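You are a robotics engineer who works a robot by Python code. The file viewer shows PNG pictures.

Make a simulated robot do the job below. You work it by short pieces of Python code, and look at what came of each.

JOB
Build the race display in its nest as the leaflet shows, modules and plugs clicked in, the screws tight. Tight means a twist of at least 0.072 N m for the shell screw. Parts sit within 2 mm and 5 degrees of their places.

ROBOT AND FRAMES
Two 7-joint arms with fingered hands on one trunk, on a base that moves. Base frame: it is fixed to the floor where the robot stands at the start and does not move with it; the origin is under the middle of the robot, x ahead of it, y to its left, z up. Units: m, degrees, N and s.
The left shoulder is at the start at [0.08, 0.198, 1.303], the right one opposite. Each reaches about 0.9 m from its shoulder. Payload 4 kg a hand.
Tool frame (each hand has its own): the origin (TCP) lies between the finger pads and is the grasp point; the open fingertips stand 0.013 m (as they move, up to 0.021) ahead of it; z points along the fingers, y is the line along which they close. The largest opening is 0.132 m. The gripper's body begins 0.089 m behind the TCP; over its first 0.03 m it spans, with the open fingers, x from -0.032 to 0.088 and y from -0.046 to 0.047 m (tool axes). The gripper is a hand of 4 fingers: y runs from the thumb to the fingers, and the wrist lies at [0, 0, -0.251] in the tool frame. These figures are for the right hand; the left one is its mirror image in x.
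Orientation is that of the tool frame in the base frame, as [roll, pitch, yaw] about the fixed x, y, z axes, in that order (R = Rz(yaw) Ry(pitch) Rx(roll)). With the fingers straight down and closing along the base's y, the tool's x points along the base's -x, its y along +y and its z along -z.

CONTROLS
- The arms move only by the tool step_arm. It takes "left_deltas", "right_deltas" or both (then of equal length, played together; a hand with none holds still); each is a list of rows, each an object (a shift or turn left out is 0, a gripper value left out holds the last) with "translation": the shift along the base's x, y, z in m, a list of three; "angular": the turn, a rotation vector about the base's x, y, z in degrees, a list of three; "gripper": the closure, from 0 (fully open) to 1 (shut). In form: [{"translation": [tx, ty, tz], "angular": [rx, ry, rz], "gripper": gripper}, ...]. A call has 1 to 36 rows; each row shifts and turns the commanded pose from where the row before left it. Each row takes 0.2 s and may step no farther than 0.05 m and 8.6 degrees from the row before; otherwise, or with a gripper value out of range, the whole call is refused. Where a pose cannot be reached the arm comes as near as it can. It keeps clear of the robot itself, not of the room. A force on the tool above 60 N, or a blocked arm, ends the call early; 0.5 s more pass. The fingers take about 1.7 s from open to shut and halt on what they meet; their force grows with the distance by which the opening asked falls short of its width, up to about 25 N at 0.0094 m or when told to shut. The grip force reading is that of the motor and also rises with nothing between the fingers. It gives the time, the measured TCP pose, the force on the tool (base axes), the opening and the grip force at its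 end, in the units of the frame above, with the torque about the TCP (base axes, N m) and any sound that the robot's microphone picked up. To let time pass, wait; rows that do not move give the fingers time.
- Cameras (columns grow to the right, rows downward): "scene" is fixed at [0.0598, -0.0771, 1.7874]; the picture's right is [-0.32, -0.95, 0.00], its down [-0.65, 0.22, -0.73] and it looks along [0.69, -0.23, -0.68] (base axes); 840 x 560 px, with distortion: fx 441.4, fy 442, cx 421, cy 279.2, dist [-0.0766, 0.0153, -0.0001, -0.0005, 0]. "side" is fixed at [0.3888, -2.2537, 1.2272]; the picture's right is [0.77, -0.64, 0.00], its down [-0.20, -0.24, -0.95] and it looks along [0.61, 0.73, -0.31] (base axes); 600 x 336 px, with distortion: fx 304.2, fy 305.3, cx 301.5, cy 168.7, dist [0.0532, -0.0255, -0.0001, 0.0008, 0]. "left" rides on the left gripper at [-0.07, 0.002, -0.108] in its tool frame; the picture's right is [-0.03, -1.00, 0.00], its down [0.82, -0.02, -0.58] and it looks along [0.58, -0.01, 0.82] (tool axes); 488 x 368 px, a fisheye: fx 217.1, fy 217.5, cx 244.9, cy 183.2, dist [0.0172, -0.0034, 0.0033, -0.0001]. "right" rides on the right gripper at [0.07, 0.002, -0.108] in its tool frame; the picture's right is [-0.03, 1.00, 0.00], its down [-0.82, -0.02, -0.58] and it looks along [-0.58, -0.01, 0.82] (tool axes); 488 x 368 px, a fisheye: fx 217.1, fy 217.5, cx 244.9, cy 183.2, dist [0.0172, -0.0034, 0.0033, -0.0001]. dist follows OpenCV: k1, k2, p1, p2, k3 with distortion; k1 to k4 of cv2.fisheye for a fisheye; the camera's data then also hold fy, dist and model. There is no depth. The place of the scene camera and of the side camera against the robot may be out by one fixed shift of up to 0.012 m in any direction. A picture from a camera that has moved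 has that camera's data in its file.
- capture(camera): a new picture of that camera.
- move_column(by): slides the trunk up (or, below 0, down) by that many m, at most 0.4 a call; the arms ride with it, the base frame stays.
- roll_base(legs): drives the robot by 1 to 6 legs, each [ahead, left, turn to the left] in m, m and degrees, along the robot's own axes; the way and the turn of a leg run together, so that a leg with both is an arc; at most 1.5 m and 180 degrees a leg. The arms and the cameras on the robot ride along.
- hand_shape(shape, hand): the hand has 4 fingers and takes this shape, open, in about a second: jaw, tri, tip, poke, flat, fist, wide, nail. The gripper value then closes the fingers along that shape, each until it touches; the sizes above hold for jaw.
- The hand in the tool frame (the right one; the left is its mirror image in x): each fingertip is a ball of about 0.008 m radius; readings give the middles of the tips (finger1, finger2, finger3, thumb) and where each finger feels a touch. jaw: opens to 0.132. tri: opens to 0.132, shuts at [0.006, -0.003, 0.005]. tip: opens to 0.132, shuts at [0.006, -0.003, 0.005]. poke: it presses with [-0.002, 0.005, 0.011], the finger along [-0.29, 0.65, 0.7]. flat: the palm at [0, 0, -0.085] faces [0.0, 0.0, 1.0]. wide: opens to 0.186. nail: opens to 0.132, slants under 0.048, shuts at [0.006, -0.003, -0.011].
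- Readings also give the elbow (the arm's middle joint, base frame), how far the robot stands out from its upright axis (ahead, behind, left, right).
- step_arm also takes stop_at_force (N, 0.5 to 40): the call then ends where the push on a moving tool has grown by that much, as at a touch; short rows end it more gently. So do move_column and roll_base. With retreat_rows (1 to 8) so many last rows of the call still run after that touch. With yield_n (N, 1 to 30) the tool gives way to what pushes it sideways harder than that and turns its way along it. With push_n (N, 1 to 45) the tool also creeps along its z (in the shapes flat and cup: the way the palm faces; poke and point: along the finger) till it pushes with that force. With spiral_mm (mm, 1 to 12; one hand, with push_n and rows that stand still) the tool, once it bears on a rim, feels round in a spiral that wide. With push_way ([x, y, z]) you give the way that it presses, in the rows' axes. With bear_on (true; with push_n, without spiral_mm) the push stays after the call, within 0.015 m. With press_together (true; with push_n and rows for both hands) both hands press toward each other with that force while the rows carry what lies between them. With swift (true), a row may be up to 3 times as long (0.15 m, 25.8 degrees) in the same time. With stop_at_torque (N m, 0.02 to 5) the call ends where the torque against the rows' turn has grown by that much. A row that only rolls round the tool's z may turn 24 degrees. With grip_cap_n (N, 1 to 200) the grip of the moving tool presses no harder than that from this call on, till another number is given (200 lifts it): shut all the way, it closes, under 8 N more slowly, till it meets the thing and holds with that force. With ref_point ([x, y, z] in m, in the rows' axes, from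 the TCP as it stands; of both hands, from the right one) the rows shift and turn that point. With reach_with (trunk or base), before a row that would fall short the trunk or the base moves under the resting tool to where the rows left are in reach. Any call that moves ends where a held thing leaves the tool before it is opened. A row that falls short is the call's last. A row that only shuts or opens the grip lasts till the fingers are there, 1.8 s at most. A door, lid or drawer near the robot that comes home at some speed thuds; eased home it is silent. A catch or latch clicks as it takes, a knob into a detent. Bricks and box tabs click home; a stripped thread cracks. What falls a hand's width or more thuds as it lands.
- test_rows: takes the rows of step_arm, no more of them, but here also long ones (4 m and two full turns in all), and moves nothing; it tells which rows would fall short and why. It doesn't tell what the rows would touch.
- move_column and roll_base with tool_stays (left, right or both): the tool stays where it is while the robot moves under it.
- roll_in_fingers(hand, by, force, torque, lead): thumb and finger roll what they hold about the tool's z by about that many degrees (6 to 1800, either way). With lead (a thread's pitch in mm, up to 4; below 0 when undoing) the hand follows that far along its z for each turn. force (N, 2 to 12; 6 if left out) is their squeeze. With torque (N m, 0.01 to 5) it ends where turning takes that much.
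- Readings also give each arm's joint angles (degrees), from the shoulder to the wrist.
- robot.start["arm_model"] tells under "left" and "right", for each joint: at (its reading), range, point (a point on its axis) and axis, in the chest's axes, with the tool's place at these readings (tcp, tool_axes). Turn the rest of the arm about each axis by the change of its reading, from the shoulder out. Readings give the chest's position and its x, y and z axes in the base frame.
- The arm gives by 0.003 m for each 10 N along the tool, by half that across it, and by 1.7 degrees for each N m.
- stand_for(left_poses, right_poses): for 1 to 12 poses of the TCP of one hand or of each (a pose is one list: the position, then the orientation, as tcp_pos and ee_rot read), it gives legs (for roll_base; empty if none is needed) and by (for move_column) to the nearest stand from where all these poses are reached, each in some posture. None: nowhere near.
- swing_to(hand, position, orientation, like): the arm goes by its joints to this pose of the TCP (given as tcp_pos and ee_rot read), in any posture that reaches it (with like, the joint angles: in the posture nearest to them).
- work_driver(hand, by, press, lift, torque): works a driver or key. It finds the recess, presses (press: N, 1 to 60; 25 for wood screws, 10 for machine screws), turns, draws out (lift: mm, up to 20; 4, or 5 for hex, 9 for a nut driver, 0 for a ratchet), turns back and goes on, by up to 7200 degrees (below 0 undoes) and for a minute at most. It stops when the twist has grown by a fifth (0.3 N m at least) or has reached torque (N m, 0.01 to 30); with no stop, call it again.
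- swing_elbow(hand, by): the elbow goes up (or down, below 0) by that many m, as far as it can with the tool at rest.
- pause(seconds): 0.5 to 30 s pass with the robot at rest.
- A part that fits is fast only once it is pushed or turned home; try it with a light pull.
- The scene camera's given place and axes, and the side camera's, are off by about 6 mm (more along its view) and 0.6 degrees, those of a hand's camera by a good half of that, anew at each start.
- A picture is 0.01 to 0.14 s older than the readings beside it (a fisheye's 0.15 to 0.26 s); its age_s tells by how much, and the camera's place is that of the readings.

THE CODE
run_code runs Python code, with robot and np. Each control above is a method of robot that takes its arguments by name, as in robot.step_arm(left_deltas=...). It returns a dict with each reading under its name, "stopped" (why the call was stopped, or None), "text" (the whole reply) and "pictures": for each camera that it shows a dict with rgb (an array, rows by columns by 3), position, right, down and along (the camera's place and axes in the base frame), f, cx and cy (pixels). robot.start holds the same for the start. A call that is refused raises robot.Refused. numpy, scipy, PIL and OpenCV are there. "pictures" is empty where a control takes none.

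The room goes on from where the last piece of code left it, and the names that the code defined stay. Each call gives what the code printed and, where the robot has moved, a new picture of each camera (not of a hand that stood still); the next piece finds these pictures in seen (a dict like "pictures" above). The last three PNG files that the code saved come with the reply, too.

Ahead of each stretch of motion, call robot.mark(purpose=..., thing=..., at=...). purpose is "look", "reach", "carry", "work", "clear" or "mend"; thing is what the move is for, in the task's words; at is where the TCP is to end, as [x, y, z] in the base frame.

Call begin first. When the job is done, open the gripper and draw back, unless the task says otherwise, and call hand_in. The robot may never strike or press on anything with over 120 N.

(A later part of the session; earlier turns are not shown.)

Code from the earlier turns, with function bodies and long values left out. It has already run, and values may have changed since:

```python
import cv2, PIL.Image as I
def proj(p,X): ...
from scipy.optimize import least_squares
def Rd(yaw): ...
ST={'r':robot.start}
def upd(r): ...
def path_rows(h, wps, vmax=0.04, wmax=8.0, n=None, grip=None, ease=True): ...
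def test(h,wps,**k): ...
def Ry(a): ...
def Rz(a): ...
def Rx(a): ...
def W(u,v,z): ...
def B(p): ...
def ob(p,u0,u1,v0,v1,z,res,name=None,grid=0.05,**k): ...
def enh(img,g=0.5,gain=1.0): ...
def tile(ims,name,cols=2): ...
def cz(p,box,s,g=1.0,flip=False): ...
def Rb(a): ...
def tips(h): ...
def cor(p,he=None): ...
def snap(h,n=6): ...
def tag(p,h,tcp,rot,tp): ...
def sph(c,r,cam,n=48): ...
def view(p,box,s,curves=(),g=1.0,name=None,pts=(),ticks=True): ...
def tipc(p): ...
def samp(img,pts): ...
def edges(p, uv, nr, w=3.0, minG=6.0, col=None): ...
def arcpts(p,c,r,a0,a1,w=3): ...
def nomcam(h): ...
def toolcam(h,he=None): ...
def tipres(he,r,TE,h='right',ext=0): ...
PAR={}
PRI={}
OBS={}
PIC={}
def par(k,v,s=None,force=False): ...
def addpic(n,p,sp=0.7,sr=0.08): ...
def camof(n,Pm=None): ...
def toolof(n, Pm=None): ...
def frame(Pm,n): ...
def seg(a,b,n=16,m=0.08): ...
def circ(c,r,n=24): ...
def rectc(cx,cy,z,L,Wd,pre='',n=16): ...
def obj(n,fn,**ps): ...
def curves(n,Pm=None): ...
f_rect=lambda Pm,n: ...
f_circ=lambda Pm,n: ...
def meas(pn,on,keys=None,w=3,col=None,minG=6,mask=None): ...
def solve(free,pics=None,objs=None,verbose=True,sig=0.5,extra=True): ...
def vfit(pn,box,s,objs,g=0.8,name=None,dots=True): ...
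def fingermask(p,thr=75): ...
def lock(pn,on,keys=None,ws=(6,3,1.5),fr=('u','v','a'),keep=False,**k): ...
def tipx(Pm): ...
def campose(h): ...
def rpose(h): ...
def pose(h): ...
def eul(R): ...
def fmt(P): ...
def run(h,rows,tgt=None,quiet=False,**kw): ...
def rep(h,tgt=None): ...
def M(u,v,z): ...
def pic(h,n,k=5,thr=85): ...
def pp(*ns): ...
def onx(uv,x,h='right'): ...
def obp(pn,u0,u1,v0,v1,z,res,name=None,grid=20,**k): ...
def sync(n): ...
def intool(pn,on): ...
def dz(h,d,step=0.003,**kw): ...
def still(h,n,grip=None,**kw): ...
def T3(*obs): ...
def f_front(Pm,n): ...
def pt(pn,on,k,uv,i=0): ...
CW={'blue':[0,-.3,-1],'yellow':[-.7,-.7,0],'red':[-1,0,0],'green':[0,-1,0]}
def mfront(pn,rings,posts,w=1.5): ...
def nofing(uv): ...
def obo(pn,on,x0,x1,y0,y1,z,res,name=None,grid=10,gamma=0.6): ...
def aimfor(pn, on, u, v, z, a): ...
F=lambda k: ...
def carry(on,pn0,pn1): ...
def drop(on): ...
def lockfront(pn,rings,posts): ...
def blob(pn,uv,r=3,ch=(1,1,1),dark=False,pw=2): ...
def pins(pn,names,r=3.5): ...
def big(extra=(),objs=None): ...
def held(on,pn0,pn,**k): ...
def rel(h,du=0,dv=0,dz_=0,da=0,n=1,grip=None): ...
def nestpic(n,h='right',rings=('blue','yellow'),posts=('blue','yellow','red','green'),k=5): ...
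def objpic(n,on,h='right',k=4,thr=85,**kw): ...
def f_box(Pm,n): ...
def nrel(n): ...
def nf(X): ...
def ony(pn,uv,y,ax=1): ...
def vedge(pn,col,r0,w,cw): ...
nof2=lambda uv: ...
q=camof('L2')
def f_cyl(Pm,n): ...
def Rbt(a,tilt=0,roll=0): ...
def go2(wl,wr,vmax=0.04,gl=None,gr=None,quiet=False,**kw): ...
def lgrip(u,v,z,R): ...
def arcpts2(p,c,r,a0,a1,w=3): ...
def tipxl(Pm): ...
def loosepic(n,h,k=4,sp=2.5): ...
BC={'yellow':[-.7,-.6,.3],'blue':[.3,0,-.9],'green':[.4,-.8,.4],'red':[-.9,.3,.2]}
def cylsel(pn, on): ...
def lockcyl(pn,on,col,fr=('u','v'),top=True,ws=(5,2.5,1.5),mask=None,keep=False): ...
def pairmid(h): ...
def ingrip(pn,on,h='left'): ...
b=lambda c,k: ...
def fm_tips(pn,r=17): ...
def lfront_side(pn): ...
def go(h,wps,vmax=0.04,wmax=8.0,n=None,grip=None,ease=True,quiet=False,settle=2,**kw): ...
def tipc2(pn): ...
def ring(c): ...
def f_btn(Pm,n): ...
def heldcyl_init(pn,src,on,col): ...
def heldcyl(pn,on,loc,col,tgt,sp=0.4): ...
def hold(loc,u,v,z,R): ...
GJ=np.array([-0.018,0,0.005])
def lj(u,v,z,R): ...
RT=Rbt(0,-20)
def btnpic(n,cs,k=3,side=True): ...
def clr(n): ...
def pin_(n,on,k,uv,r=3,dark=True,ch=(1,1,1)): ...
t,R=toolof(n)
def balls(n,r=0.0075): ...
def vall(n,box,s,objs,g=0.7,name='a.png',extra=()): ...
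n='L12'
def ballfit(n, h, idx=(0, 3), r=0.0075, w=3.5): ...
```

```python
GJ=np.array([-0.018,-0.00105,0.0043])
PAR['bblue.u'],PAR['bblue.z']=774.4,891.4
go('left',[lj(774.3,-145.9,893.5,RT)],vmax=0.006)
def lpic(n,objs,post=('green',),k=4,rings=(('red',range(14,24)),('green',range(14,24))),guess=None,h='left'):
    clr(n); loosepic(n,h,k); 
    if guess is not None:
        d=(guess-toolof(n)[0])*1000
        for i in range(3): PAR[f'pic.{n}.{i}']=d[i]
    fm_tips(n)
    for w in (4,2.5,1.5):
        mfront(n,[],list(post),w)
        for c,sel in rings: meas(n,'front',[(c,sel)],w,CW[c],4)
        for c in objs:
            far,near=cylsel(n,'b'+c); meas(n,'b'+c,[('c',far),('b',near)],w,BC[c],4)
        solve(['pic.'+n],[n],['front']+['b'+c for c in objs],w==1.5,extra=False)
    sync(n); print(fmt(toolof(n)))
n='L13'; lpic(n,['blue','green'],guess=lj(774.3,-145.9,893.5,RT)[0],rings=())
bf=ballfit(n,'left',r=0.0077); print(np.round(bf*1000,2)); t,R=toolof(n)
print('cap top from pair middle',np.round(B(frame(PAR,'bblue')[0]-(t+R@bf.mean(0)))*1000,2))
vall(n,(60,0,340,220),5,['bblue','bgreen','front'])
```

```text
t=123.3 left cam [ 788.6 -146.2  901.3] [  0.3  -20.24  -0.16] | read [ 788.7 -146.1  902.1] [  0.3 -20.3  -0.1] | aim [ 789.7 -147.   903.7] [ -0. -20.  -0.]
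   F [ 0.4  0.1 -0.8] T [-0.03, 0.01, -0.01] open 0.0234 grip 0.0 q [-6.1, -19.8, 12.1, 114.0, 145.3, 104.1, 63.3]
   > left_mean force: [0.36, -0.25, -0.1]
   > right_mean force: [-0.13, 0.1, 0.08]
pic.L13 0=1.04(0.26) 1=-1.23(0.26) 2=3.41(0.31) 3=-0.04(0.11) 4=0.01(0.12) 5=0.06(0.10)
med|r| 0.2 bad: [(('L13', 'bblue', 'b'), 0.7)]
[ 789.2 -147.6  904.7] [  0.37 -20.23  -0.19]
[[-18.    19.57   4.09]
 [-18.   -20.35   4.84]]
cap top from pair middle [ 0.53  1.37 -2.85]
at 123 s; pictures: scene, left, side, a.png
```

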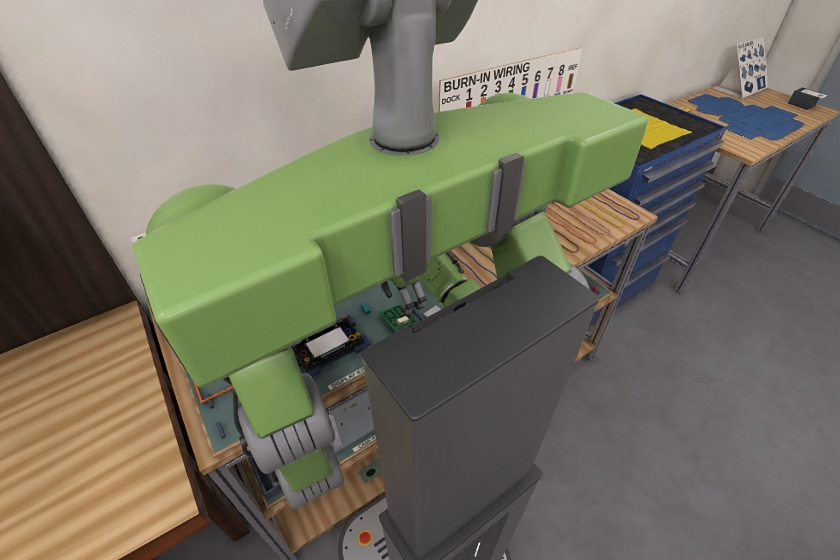

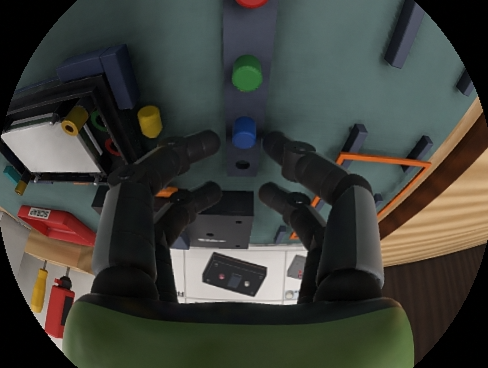

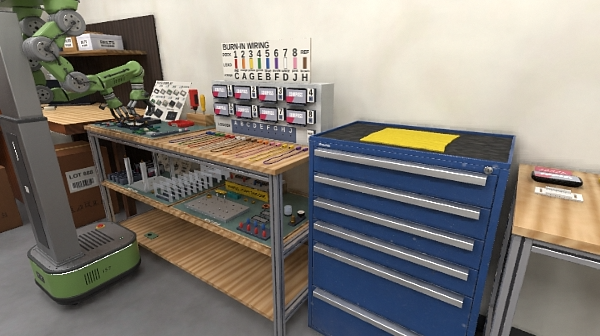

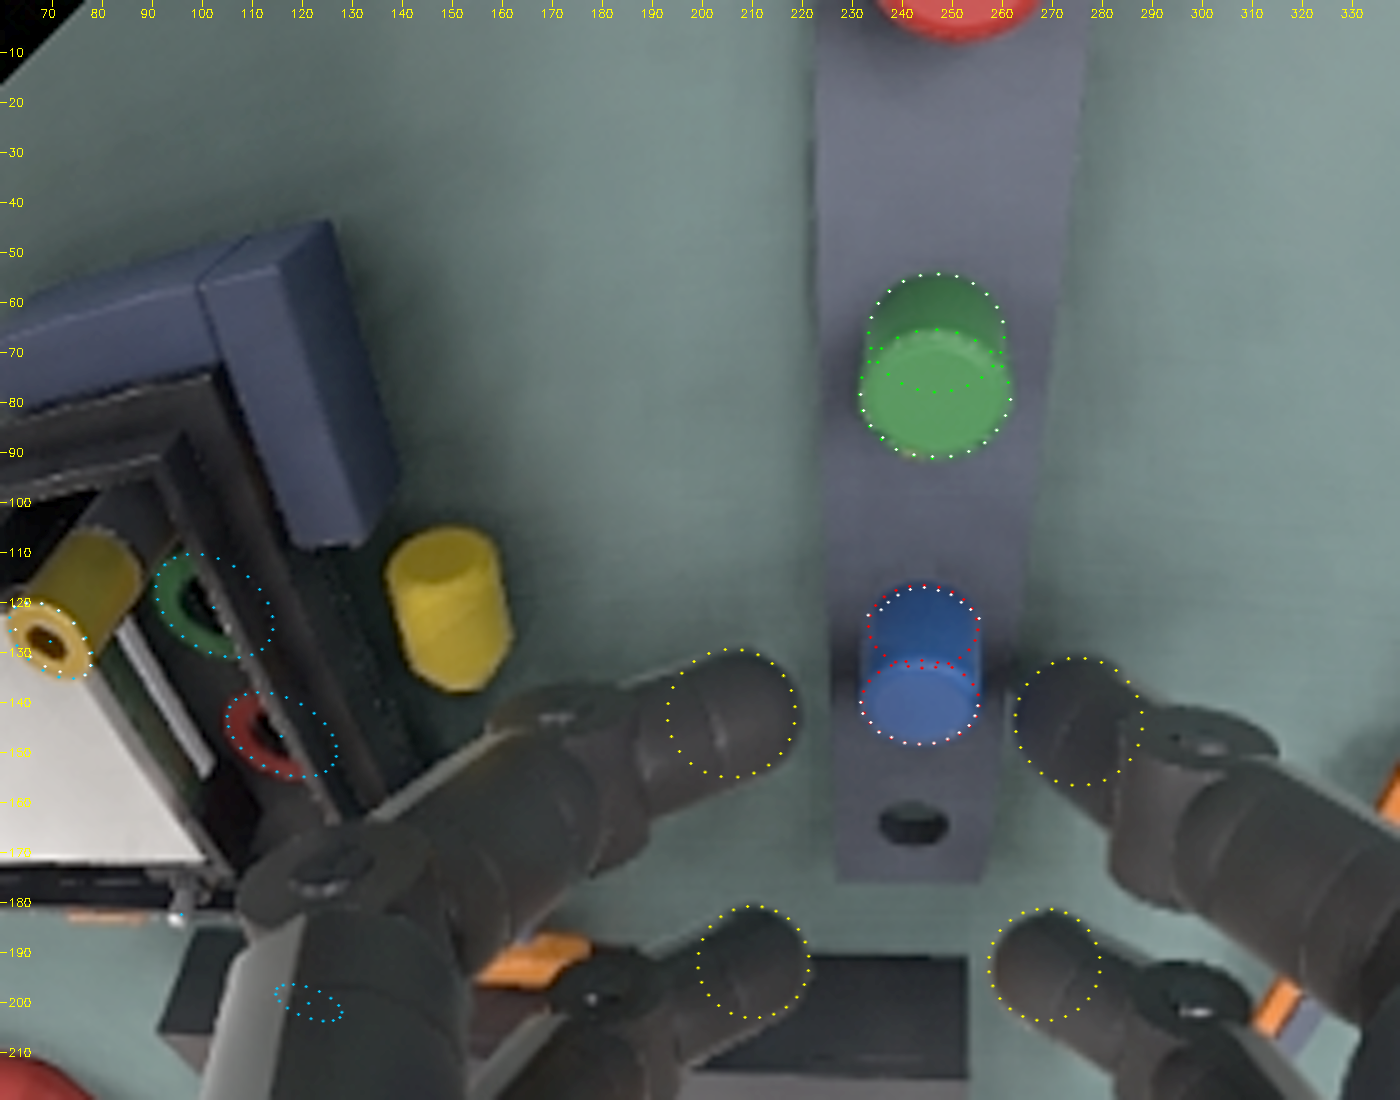

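```python
run('left',rel('left',0.3,1.3,-1.1)+rel('left',n=1),quiet=True)
still('left',1,grip=1.0,grip_cap_n=7); print(tips('left')*1000)
n='L14'; lpic(n,['green'],guess=lj(774.3,-145.9,893.5,RT)[0],rings=())
bf=ballfit(n,'left',r=0.0077); print(np.round(bf*1000,2)); t,R=toolof(n)
vall(n,(170,60,320,200),8,['bblue','bgreen'])
```

```text
t=124.9 left cam [ 790.  -144.9  900.6] [  0.28 -20.32  -0.03] | read [ 790.  -144.8  901. ] [  0.3 -20.3  -0.1]
   F [ 0.3 -0.5  0.1] T [-0.02, -0.02, -0.02] open 0.0049 grip 4.2 q [-5.8, -19.7, 12.1, 113.9, 145.5, 104.0, 63.0]
   > left_mean force: [0.03, 0.21, 0.01]
   > left_touch: [[-0.0213, 0.0076, 0.0061], -, -, [-0.0203, -0.0062, 0.0049]]
   > right_mean force: [-0.26, -0.17, -0.01]
[[-18.4  14.9   5.2]
 [ 17.8   7.8   5.8]
 [ 17.9  -6.1   6. ]
 [-18.3 -13.    6.1]]
pic.L14 0=0.06(0.30) 1=-1.44(0.27) 2=3.89(0.37) 3=-0.03(0.11) 4=0.00(0.12) 5=0.04(0.10)
med|r| 0.16 bad: []
[ 789.7 -146.3  904.5] [  0.33 -20.31  -0.06]
[[-18.    14.58   4.71]
 [-18.   -12.92   5.49]]
at 125 s; pictures: scene, left, side, a.png
```

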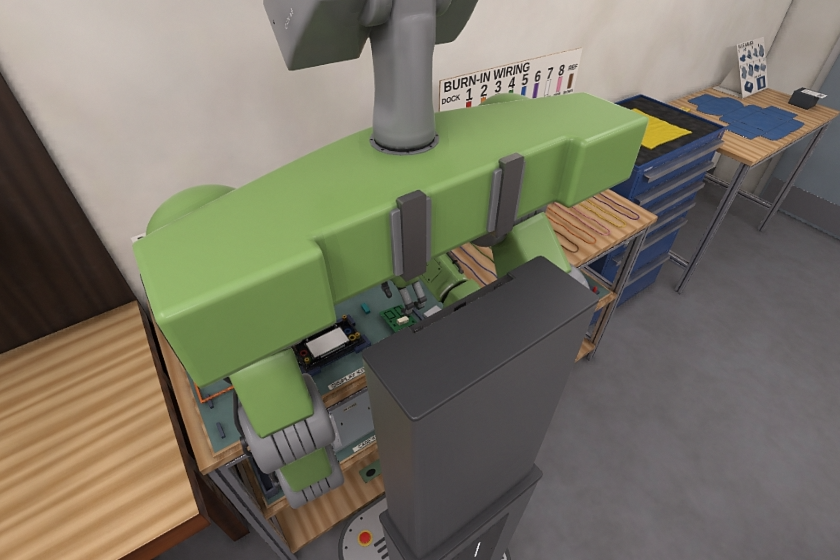

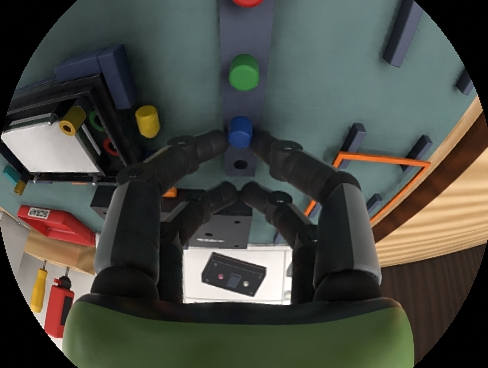

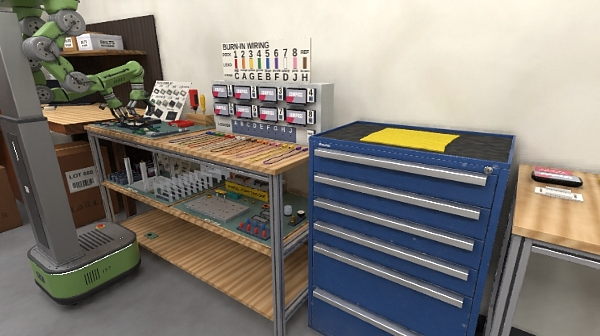

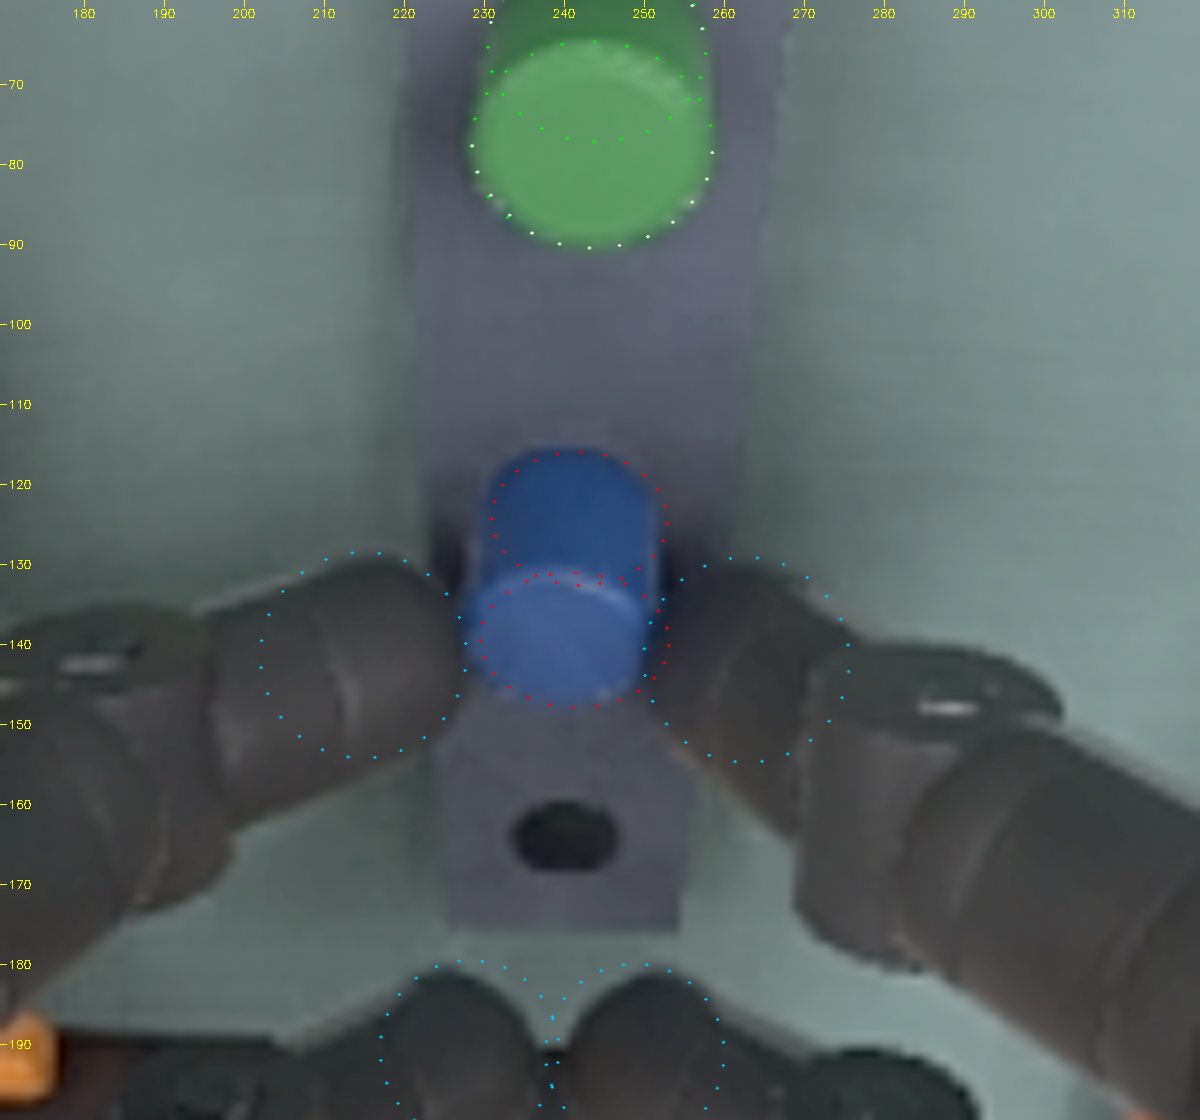

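```python
GJ=np.array([-0.018,0.0005,0.005])
RBl=Rbt(-75,-20); rb=ring('blue'); print(rb)
p0=B(pose('left')[0]+pose('left')[1]@GJ)*1000
wps=[lj(p0[0],p0[1],p0[2]+38,Rbt(-8,-20)),lj(783,-340,935,Rbt(-72,-20)),lj(rb[0]-3,rb[1]+3,rb[2]+29,RBl)]
test('left',wps,vmax=0.03)
robot.mark(purpose='carry',thing='blue button',at=wps[-1][0].tolist())
go('left',[lj(p0[0],p0[1],p0[2]+12,RT)],vmax=0.006,settle=0)
print(tips('left')*1000)
```

```text
[ 788.8436 -369.4001  881.5574]
12 every row is in reach
left fingertips at the last pose, as now bent (base frame): [[0.844, -0.141, 0.908], [0.868, -0.167, 0.919], [0.88, -0.16, 0.919], [0.868, -0.127, 0.907]]
t=126.0 left cam [ 788.3 -145.3  915. ] [ -0.15 -20.22  -0.12] | read [ 788.7 -146.6  914.3] [ -0.2 -20.4  -0. ] | aim [ 789.7 -146.4  916.4] [ -0. -20.  -0.]
   F [-1.2 -0.1  0.3] T [0.01, 0.0, 0.04] open 0.0043 grip 4.5 q [-5.8, -20.2, 13.6, 115.3, 144.1, 107.2, 60.9]
   > left_touch: [[-0.0202, 0.008, 0.006], -, -, [-0.0204, -0.0062, 0.0045]]
[[-17.8  13.2   4.6]
 [ 18.4   7.5   4.5]
 [ 17.9  -5.1   5.1]
 [-18.3 -10.8   4.6]]
at 126 s; pictures: scene, left, side
```

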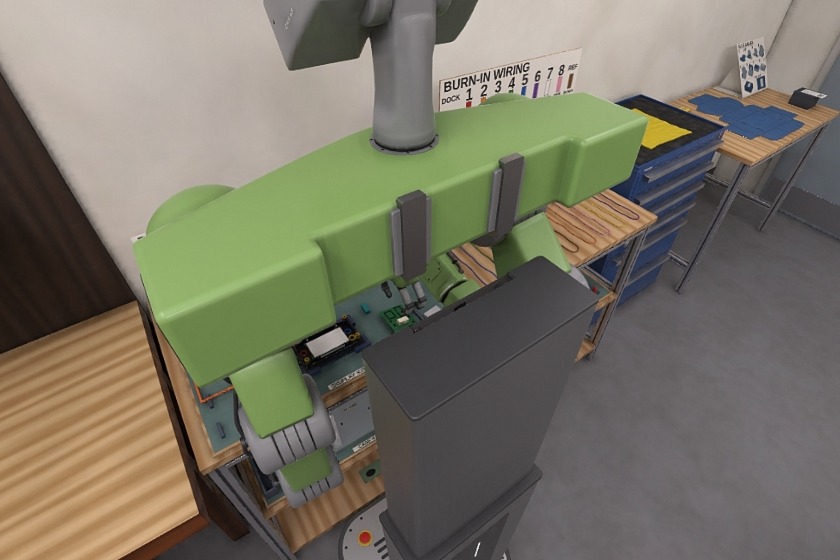

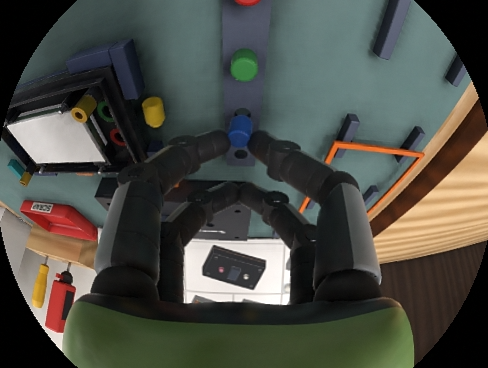

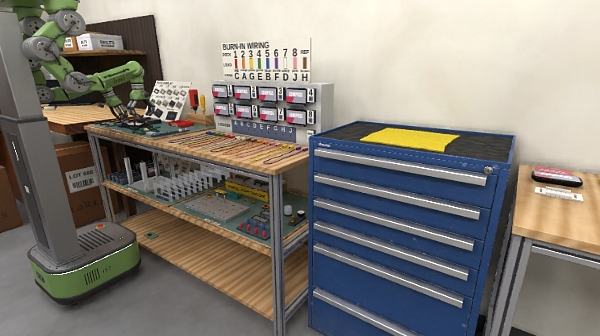

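```python
n='L15'; lpic(n,['green'],guess=lj(p0[0],p0[1],p0[2]+12,RT)[0],rings=())
bf=ballfit(n,'left',r=0.0077); print(np.round(bf*1000,2))
tile([view(camof('L14'),(200,95,285,175),9,g=0.6),view(camof(n),(200,95,285,175),9,g=0.6)],'a.png')
```

```text
pic.L15 0=0.56(0.33) 1=-1.09(0.29) 2=1.40(0.43) 3=-0.04(0.12) 4=0.02(0.12) 5=0.08(0.11)
med|r| 0.27 bad: []
[ 788.5 -146.4  916.3] [ -0.05 -20.2   -0.16]
[[-18.    13.59   4.14]
 [-18.   -11.28   4.75]]
at 126 s; pictures: a.png
```

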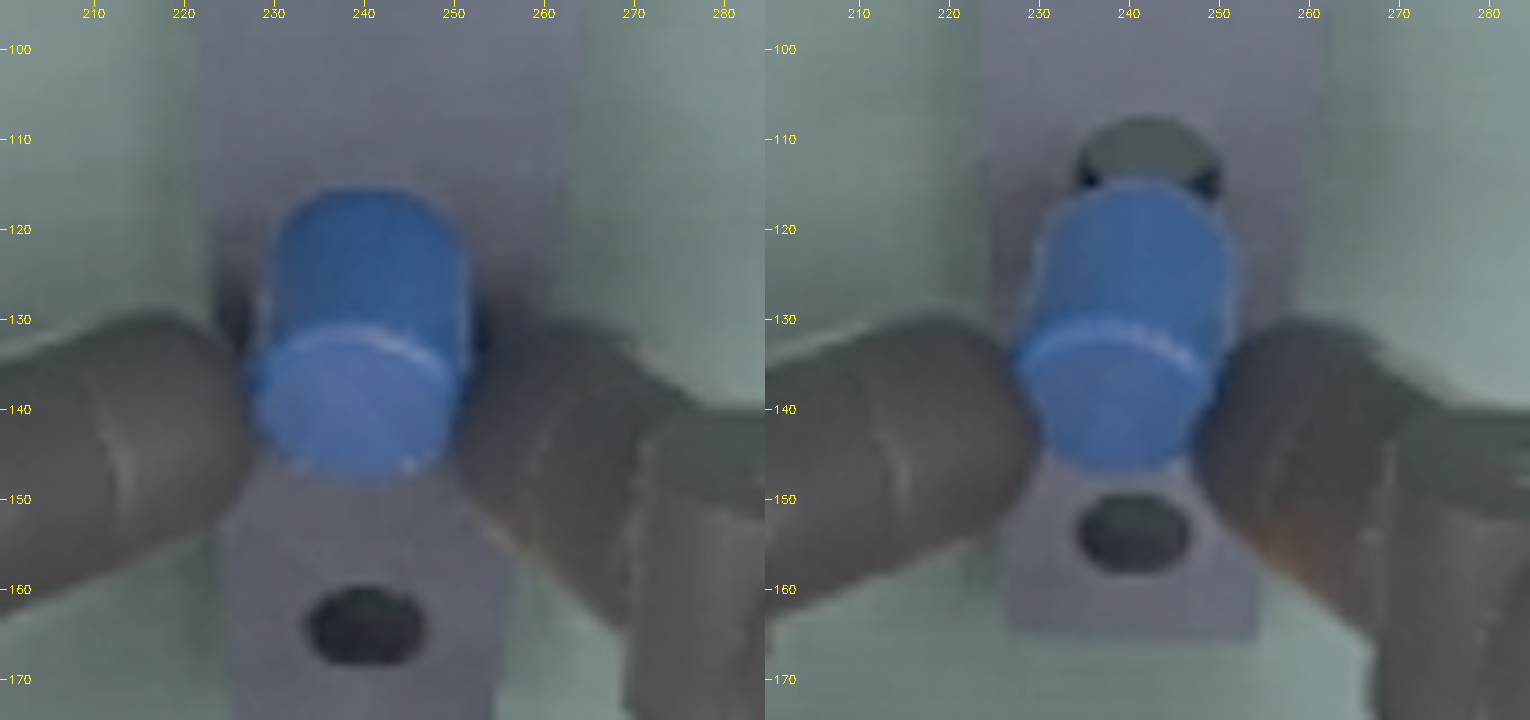

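```python
def touch(h):
    for l in ST['r']['text'].split('\n'):
        if l.startswith(h+'_touch'): return l
upd(robot.pause(seconds=0.8)); print(tips('left')*1000,touch('left'),ST['r']['left_grip_force'])
n='L16'; lpic(n,['green'],guess=lj(p0[0],p0[1],p0[2]+12,RT)[0],rings=())
bf=ballfit(n,'left',r=0.0077); print(np.round(bf*1000,2))
tile([view(camof('L15'),(200,95,285,175),9,g=0.6),view(camof(n),(200,95,285,175),9,g=0.6)],'a.png')
```

```text
[[-17.8  13.2   4.6]
 [ 18.4   7.5   4.5]
 [ 17.9  -5.1   5.1]
 [-18.3 -10.8   4.6]] left_touch: [[-0.0204, 0.0081, 0.0063], -, -, [-0.0202, -0.0056, 0.0052]] 5.4
pic.L16 0=0.67(0.30) 1=-1.39(0.29) 2=2.32(0.37) 3=-0.01(0.11) 4=0.00(0.12) 5=0.02(0.10)
med|r| 0.18 bad: []
[ 788.8 -146.8  917.3] [ -0.1  -20.23  -0.15]
[[-18.    13.38   3.88]
 [-18.   -11.38   4.75]]
at 127 s; pictures: scene, side, a.png
```

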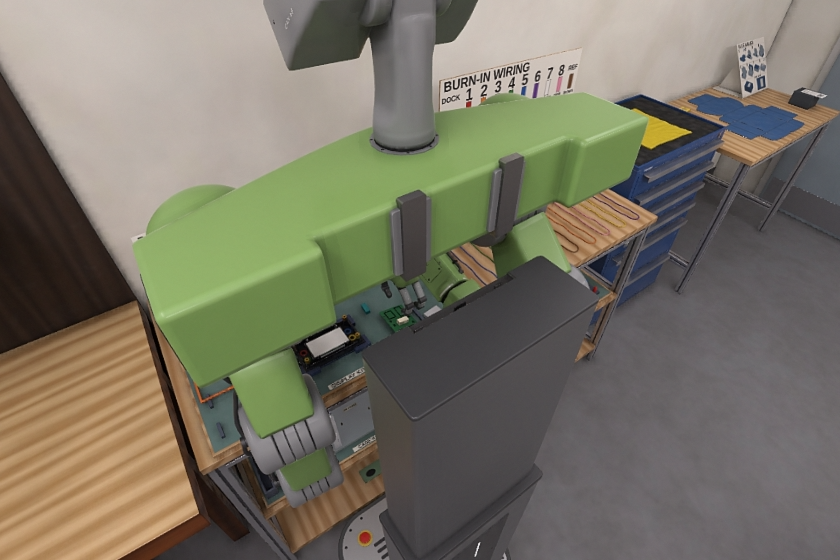

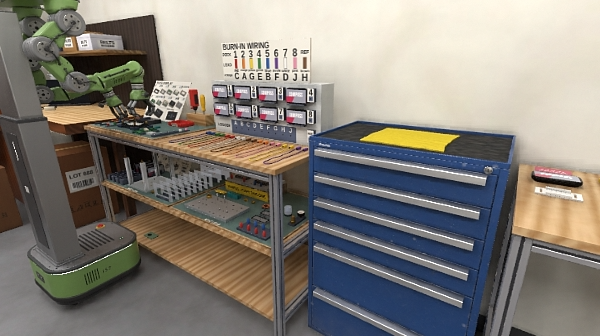

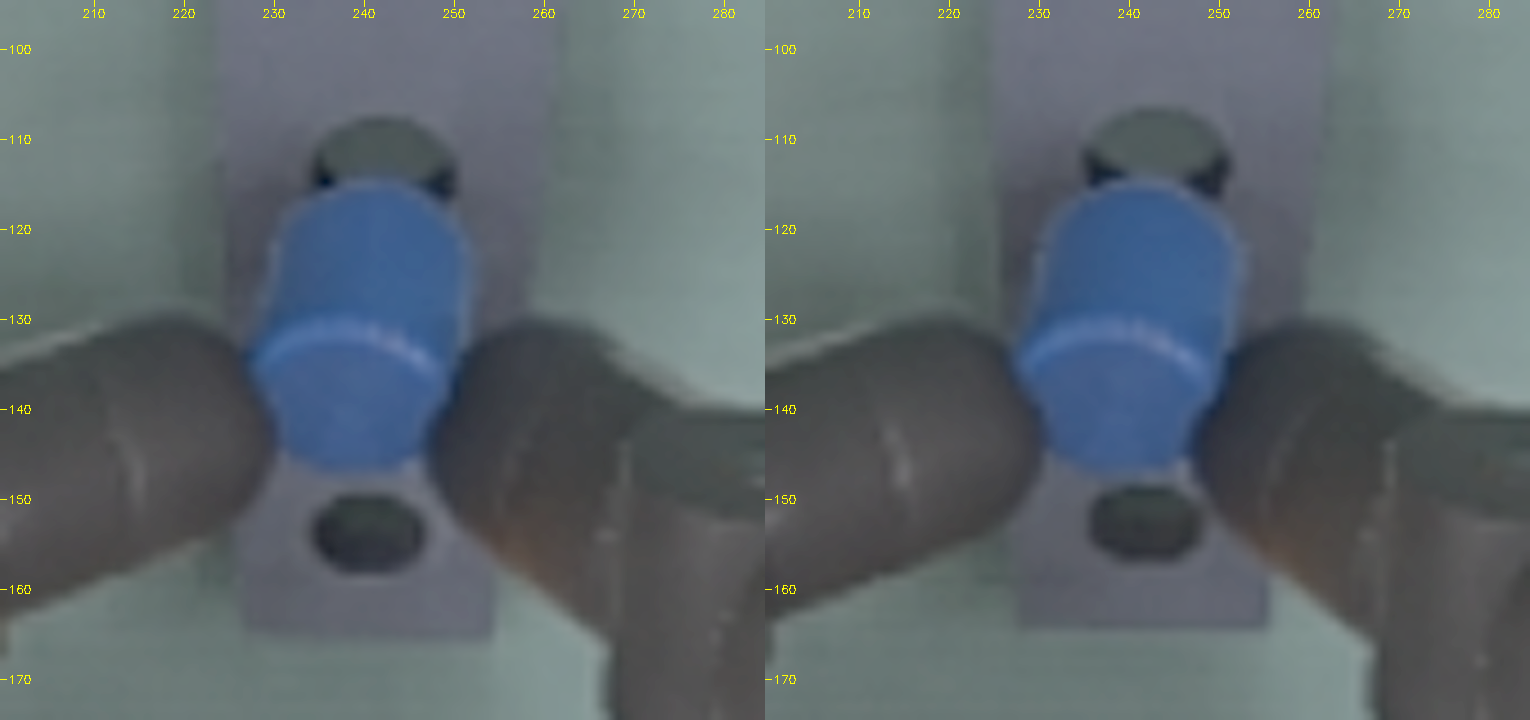

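```python
n='L16'; t,R=toolof(n); o=B(t+R@np.array([-0.0202,0.001,0.006]))*1000
drop('hb'); obj('hb',f_btn,u=(o[0],0.7),v=(o[1],1),z=(o[2],0.7),rx=(0,6),ry=(0,4),r=(6.9,None),h=(13.8,None),sl=(5,None),sr=(4.6,None))
PIC[n].pop('fm',None)
def heldfit(n,on,col,ws=(3,2,1.5)):
    for w in ws:
        q=camof(n); C=curves(on); uc=proj(q,C['c']); ub=proj(q,C['b']); cc=uc.mean(0); cb=ub.mean(0); d=(cc-cb)/np.linalg.norm(cc-cb)
        far=[i for i in range(24) if (uc[i]-cc)@d>0.6*np.linalg.norm(uc[i]-cc)]; near=[i for i in range(24) if (ub[i]-cb)@d<0.1*np.linalg.norm(ub[i]-cb)]
        meas(n,on,[('c',far),('b',near)],w,col,3)
        solve([on+'.'+f for f in ('u','v','z','rx','ry')],[n],[on],False,extra=False)
    pp(on); o,Ro=frame(PAR,on); t,R=toolof(n); e=o+Ro@np.array([0,0,-(PAR[on+'.h']+PAR[on+'.sl'])*1e-3])
    lo,le=R.T@(o-t),R.T@(e-t); print('top in tool',np.round(lo*1000,2),'stem end in tool',np.round(le*1000,2)); return lo,le
lo,le=heldfit(n,'hb',BC['blue'])
vall(n,(200,95,285,175),12,['hb'],g=0.6)
```

```text
hb {'u': 771.85, 'v': -147.33, 'z': 904.73, 'rx': 1.88, 'ry': 0.1, 'r': 6.9, 'h': 13.8, 'sl': 5.0, 'sr': 4.6}
top in tool [-20.21   0.51   5.93] stem end in tool [-26.74  -0.15  23.55]
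at 127 s; pictures: a.png
```

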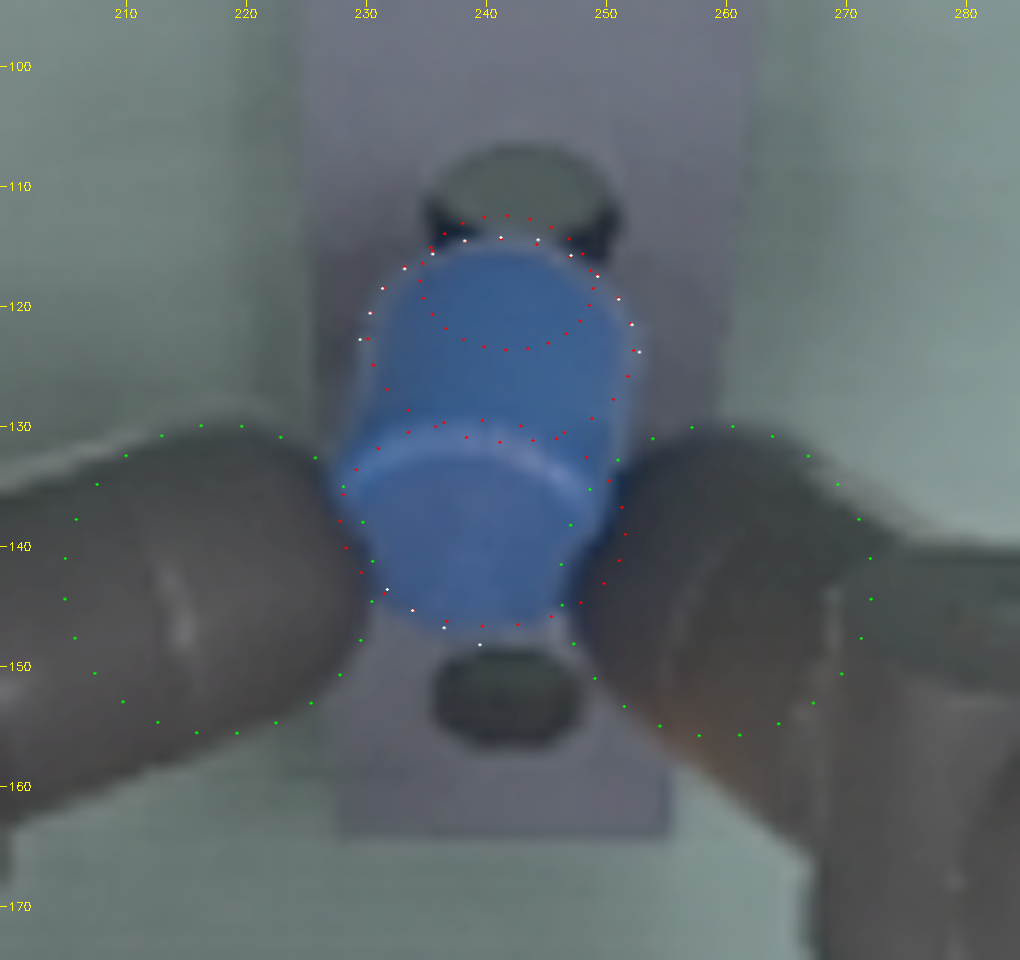

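```python
def contour(n,box,w,up=6):
    x0,y0,x1,y1=box; f=PIC[n]['f32'][y0:y1,x0:x1]@np.array(w,float); f=cv2.resize(f.astype(np.float32),None,fx=up,fy=up,interpolation=cv2.INTER_CUBIC)
    lo,hi=np.percentile(f,15),np.percentile(f[f>(f.max()+np.percentile(f,15))/2],25); m=(f>(lo+hi)/2).astype(np.uint8)
    cs,_=cv2.findContours(m,cv2.RETR_EXTERNAL,cv2.CHAIN_APPROX_NONE); c=max(cs,key=len)[:,0,:].astype(float)
    return ((c+0.5)/up-0.5+[x0,y0])[::5]
def sdhull(P,pts):
    h=cv2.convexHull(P.astype(np.float32),returnPoints=False)[:,0]; H=P[h]; A=H; Bq=np.roll(H,-1,0); d=Bq-A
    tt=np.clip(((pts[:,None]-A)*d).sum(2)/(d*d).sum(1),0,1); D=np.linalg.norm(pts[:,None]-(A+tt[...,None]*d),axis=2).min(1)
    cr=d[None,:,0]*(pts[:,None,1]-A[None,:,1])-d[None,:,1]*(pts[:,None,0]-A[None,:,0]); ins=(cr>=0).all(1)|(cr<=0).all(1)
    return np.where(ins,-D,D)
def btnparts(top,ax,r,h,sr,sl,ch=0.6):
    ax=ax/np.linalg.norm(ax); a=np.cross(ax,[0.1,0.2,0.97] if abs(ax[2])<0.8 else [1,0,0]); a/=np.linalg.norm(a); b_=np.cross(ax,a); th=np.linspace(0,2*np.pi,48,endpoint=False); c=np.outer(np.cos(th),a)+np.outer(np.sin(th),b_)
    ring_=lambda s,rr: top+(ax*s+c*rr)*1e-3
    return [np.vstack([ring_(0,r-ch),ring_(ch,r),ring_(h-ch,r),ring_(h,r-ch)]),np.vstack([ring_(h,sr),ring_(h+sl-ch,sr),ring_(h+sl,sr-ch)])]
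def silres(n,pts,parts):
    q=camof(n); return np.min([sdhull(proj(q,P),pts) for P in parts],0)
YW=[0.5,0.5,-1]
CT={'L11':contour('L11',(180,18,216,62),YW),'L12':contour('L12',(134,92,170,136),YW),'L13':contour('L13',(130,100,170,144),YW)}
def f(x,split=False):
    P=btnparts(M(x[0],x[1],x[2]),W(np.cos(np.radians(x[3])),np.sin(np.radians(x[3])),0),*x[4:8])
    if split: return P
    return np.concatenate([silres(n,c,P) for n,c in CT.items()])
s=least_squares(f,[762,-208,876.6,-4,6.9,14,4.6,4.5],loss='soft_l1',f_scale=0.3,diff_step=1e-5); print(np.round(s.x,2),np.std(s.fun))
P=f(s.x,True)
tile([view(camof(n),b_,14,[np.vstack(P)[::2]],pts=CT[n]) for n,b_ in (('L11',(180,18,216,62)),('L12',(134,92,170,136)),('L13',(130,100,170,144)))],'a.png',3)
```

```text
[ 761.69 -206.91  878.17   -5.99    6.99   15.1     5.08    3.84] 0.3587641904369562
at 127 s; pictures: a.png
```

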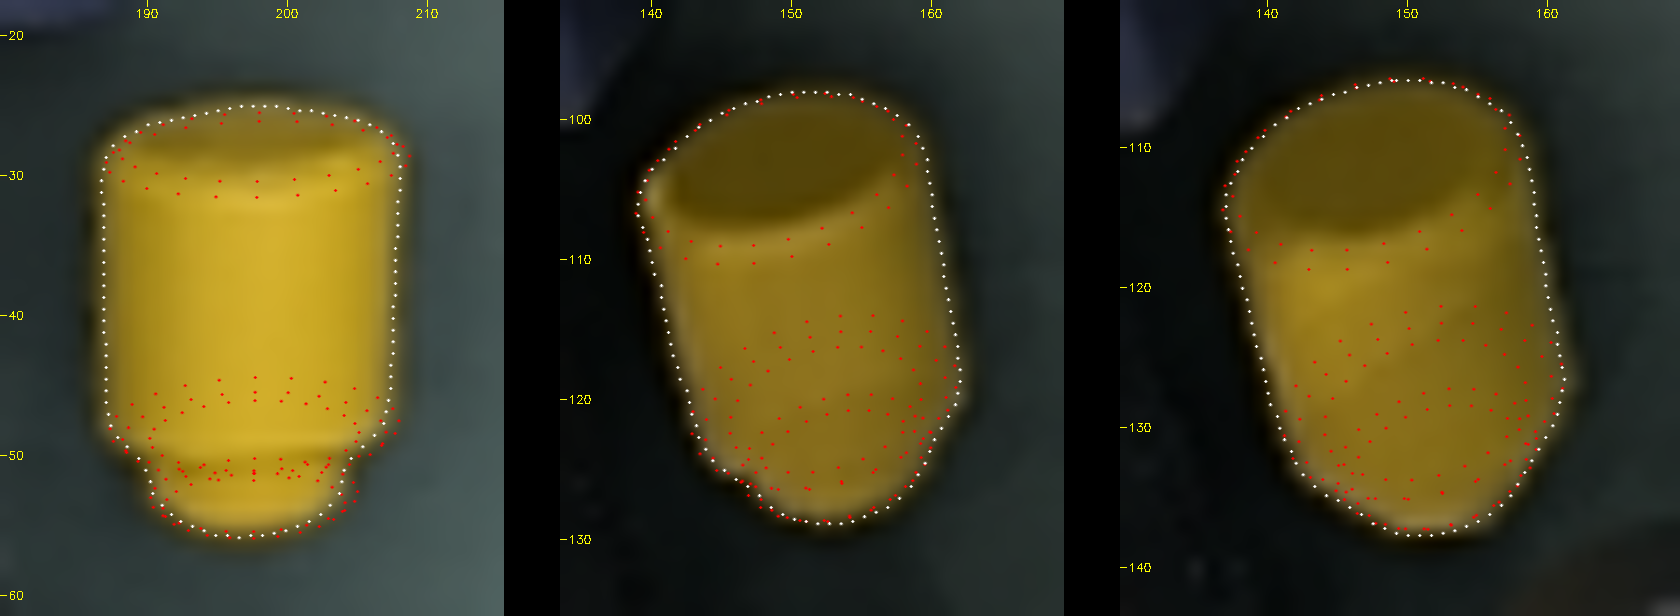

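```python
PAR['hb.sl']=4.0; PAR['hb.h']=14.2
wps=[lj(p0[0],p0[1]-8,p0[2]+40,Rbt(-10,-20)),lj(783,-335,936,Rbt(-70,-20)),lj(rb[0]-2,rb[1]+3,rb[2]+30,RBl)]
r=go('left',wps,vmax=0.028)
print(tips('left')*1000)
n='L17'; clr(n); loosepic(n,'left',4); d=(wps[-1][0]-toolof(n)[0])*1000; print(d)
for i in range(3): PAR[f'pic.{n}.{i}']=d[i]
vall(n,(110,0,390,220),5,['front'],g=0.6)
```

```text
t=129.8 left cam [ 793.3 -379.6  919.7] [-75.13 -20.06   0.01] | read [ 793.4 -378.9  919.6] [-75.2 -20.1  -0.1] | aim [ 791.3 -381.   922.4] [-75. -20.  -0.]
   F [-1.3 -0.8  3.7] T [0.04, 0.05, -0.01] open 0.0041 grip 6.9 q [-28.4, -2.5, 17.0, 93.9, 156.2, 115.6, 7.6]
   > left_mean force: [0.36, -0.33, 3.4]
   > left_touch: [[-0.0209, 0.008, 0.005], -, -, [-0.0198, -0.0056, 0.0064]]
   > right_mean force: [-0.17, -0.2, 0.12]
[[-17.8  13.2   4.6]
 [ 17.6   6.3   3.7]
 [ 17.8  -5.7   4. ]
 [-18.3 -10.8   4.6]]
[-1.5525 -1.8959  2.7526]
at 130 s; pictures: scene, left, side, a.png
```

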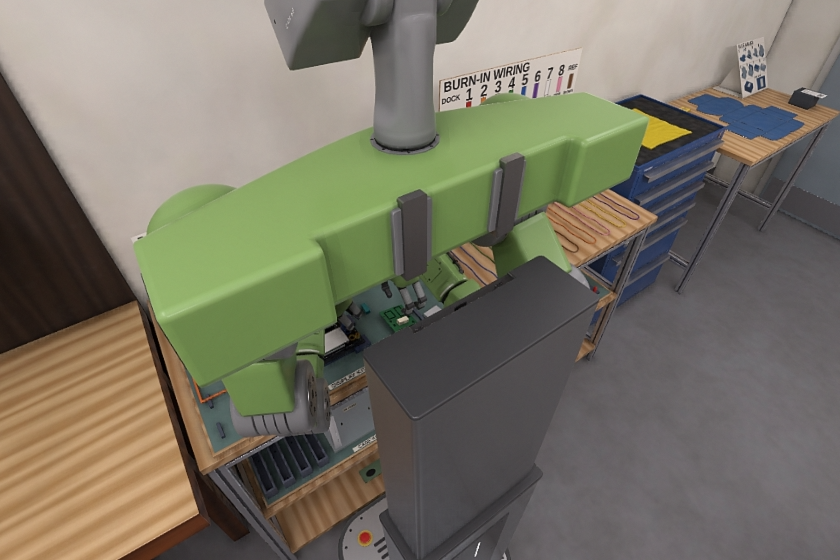

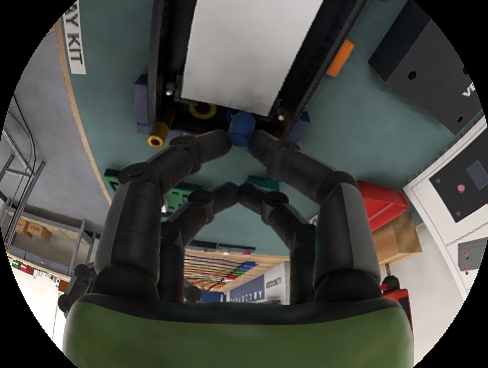

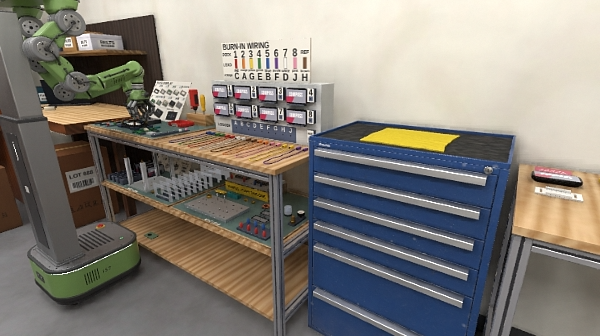

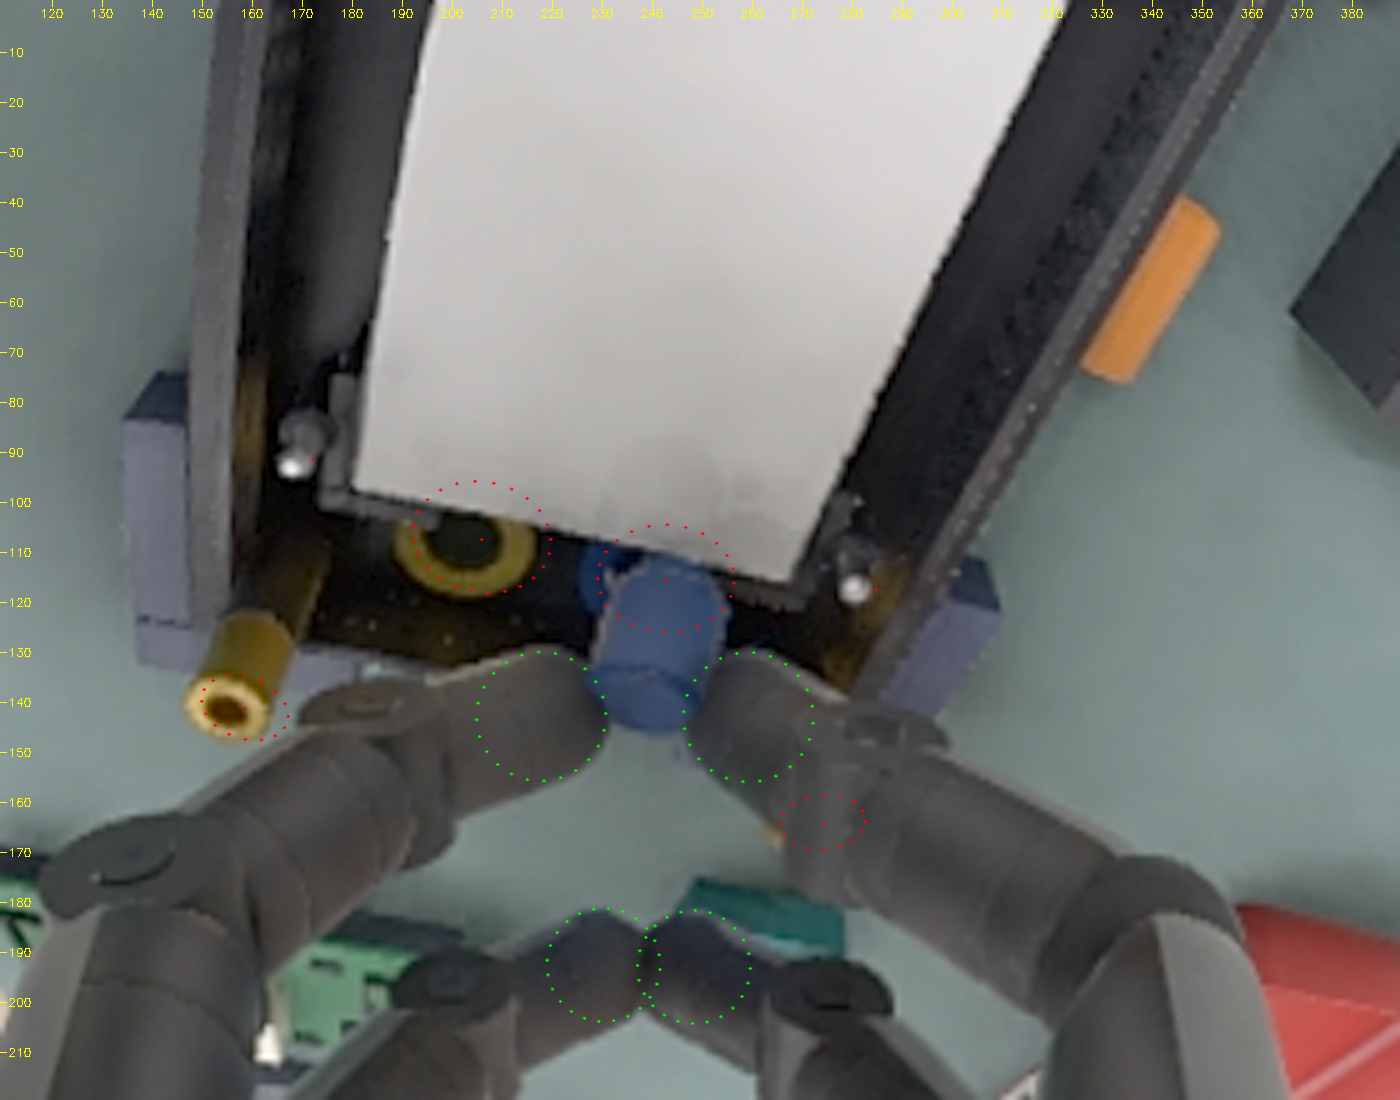

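```python
n='L17'
def pin4(n,on,k,uv,r=3,dark=True,wt=4):
    c=pin_(n,on,k,uv,r,dark); i,e,nr=OBS[(n,on,k)]; OBS[(n,on,k)]=(np.tile(i,wt),np.tile(e,(wt,1)),np.tile(nr,(wt,1))); return c
print(pin4(n,'front','pc_yellow',(155,141.5)),pin4(n,'front','n_yellow',(168,92.5),3,False),pin4(n,'front','n_blue',(280.5,117),3,False))
solve(['pic.'+n],[n],['front'],True,extra=False)
def selv(n,on,k,fn):
    uv=proj(camof(n),curves(on)[k]); return [i for i in range(len(uv)) if fn(*uv[i])]
for w in (2.5,1.5):
    meas(n,'front',[('yellow',selv(n,'front','yellow',lambda x,y:y>107))],w,CW['yellow'],4)
    meas(n,'front',[('p_yellow',selv(n,'front','p_yellow',lambda x,y:y>138))],w,[-.7,-.55,.4],8)
    solve(['pic.'+n],[n],['front'],True,extra=False)
sync(n); t,R=toolof(n); print(fmt((t,R)))
o,Rf=frame(PAR,'front'); NF=lambda X:np.round((np.array(X)-o)@Rf*1000,1)
print('tips',NF(t+PIC[n]['tips']@R.T))
oo=B(t+R@np.array([-0.0207,0.001,0.006]))*1000; drop('hb')
for k,v in zip('uvz',oo): par('hb.'+k,v,0.8,True)
par('hb.rx',0,8,True); par('hb.ry',0,8,True)
lo,le=heldfit(n,'hb',BC['blue']); print('top',NF(t+R@lo),'end',NF(t+R@le))
tile([vall(n,(140,70,310,190),7,['front','hb'],g=0.5,name=None),view(camof('L16'),(200,70,280,190),7,g=0.6)],'a.png')
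```

```text
[154.9193 141.8445] [167.8871  93.1014] [280.3638 117.394 ]
pic.L17 0=0.35(0.31) 1=-0.21(0.42) 2=2.74(0.45) 3=-0.01(0.12) 4=-0.02(0.12) 5=-0.03(0.11)
med|r| 0.06 bad: []
pic.L17 0=0.36(0.31) 1=-0.18(0.42) 2=2.84(0.43) 3=-0.01(0.12) 4=-0.02(0.11) 5=-0.02(0.11)
med|r| 0.16 bad: [(('L17', 'front', 'p_yellow'), 0.8)]
pic.L17 0=0.36(0.31) 1=-0.18(0.42) 2=2.84(0.43) 3=-0.01(0.12) 4=-0.02(0.11) 5=-0.02(0.11)
med|r| 0.16 bad: [(('L17', 'front', 'p_yellow'), 0.8)]
[ 793.6 -379.9  922.5] [-75.16 -20.07   0.02]
tips [[  0.9 -62.9  30.5]
 [ 16.3 -92.8  43.5]
 [ 28.  -89.9  43.3]
 [ 23.9 -56.1  30.4]]
hb {'u': 788.27, 'v': -363.03, 'z': 909.58, 'rx': 6.0, 'ry': -7.67, 'r': 6.9, 'h': 14.2, 'sl': 4.0, 'sr': 4.6}
top in tool [-20.99   0.79   6.11] stem end in tool [-28.29  -2.03  22.54]
top [ 12.2 -57.2  28. ] end [ 14.6 -55.3  10.1]
at 130 s; pictures: none, as the robot has not moved
```

View a.png

```text
The path a.png is not an absolute path, it should start with `/`. Maybe you meant /a.png?
```

```python
import os; print(os.getcwd())
def FW(*pts): o,Rf=frame(PAR,'front'); return o+(np.array(pts,float).reshape(-1,3)*1e-3)@Rf.T
def poly(pts,step=1.5):
    out=[]
    for a,b_ in zip(pts[:-1],pts[1:]):
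        a=np.array(a,float); b_=np.array(b_,float); k=max(2,int(np.linalg.norm(b_-a)/step)); out.append(np.linspace(a,b_,k))
    return np.vstack(out)
def guide(sx,sy): return FW(poly([(sx*15.7,sy*49.4,13),(sx*15.7,sy*52.4,13),(sx*30.4,sy*52.4,13),(sx*30.4,sy*37.5,13)]))
tile([vall('L17',(205,90,295,170),10,['front','hb'],g=0.5,name=None,extra=[guide(1,-1),guide(-1,-1)]),view(camof('L17'),(205,90,295,170),10,g=0.5)],'a.png')
```

```text
/workdir/runs/start0
at 130 s; pictures: a.png
```

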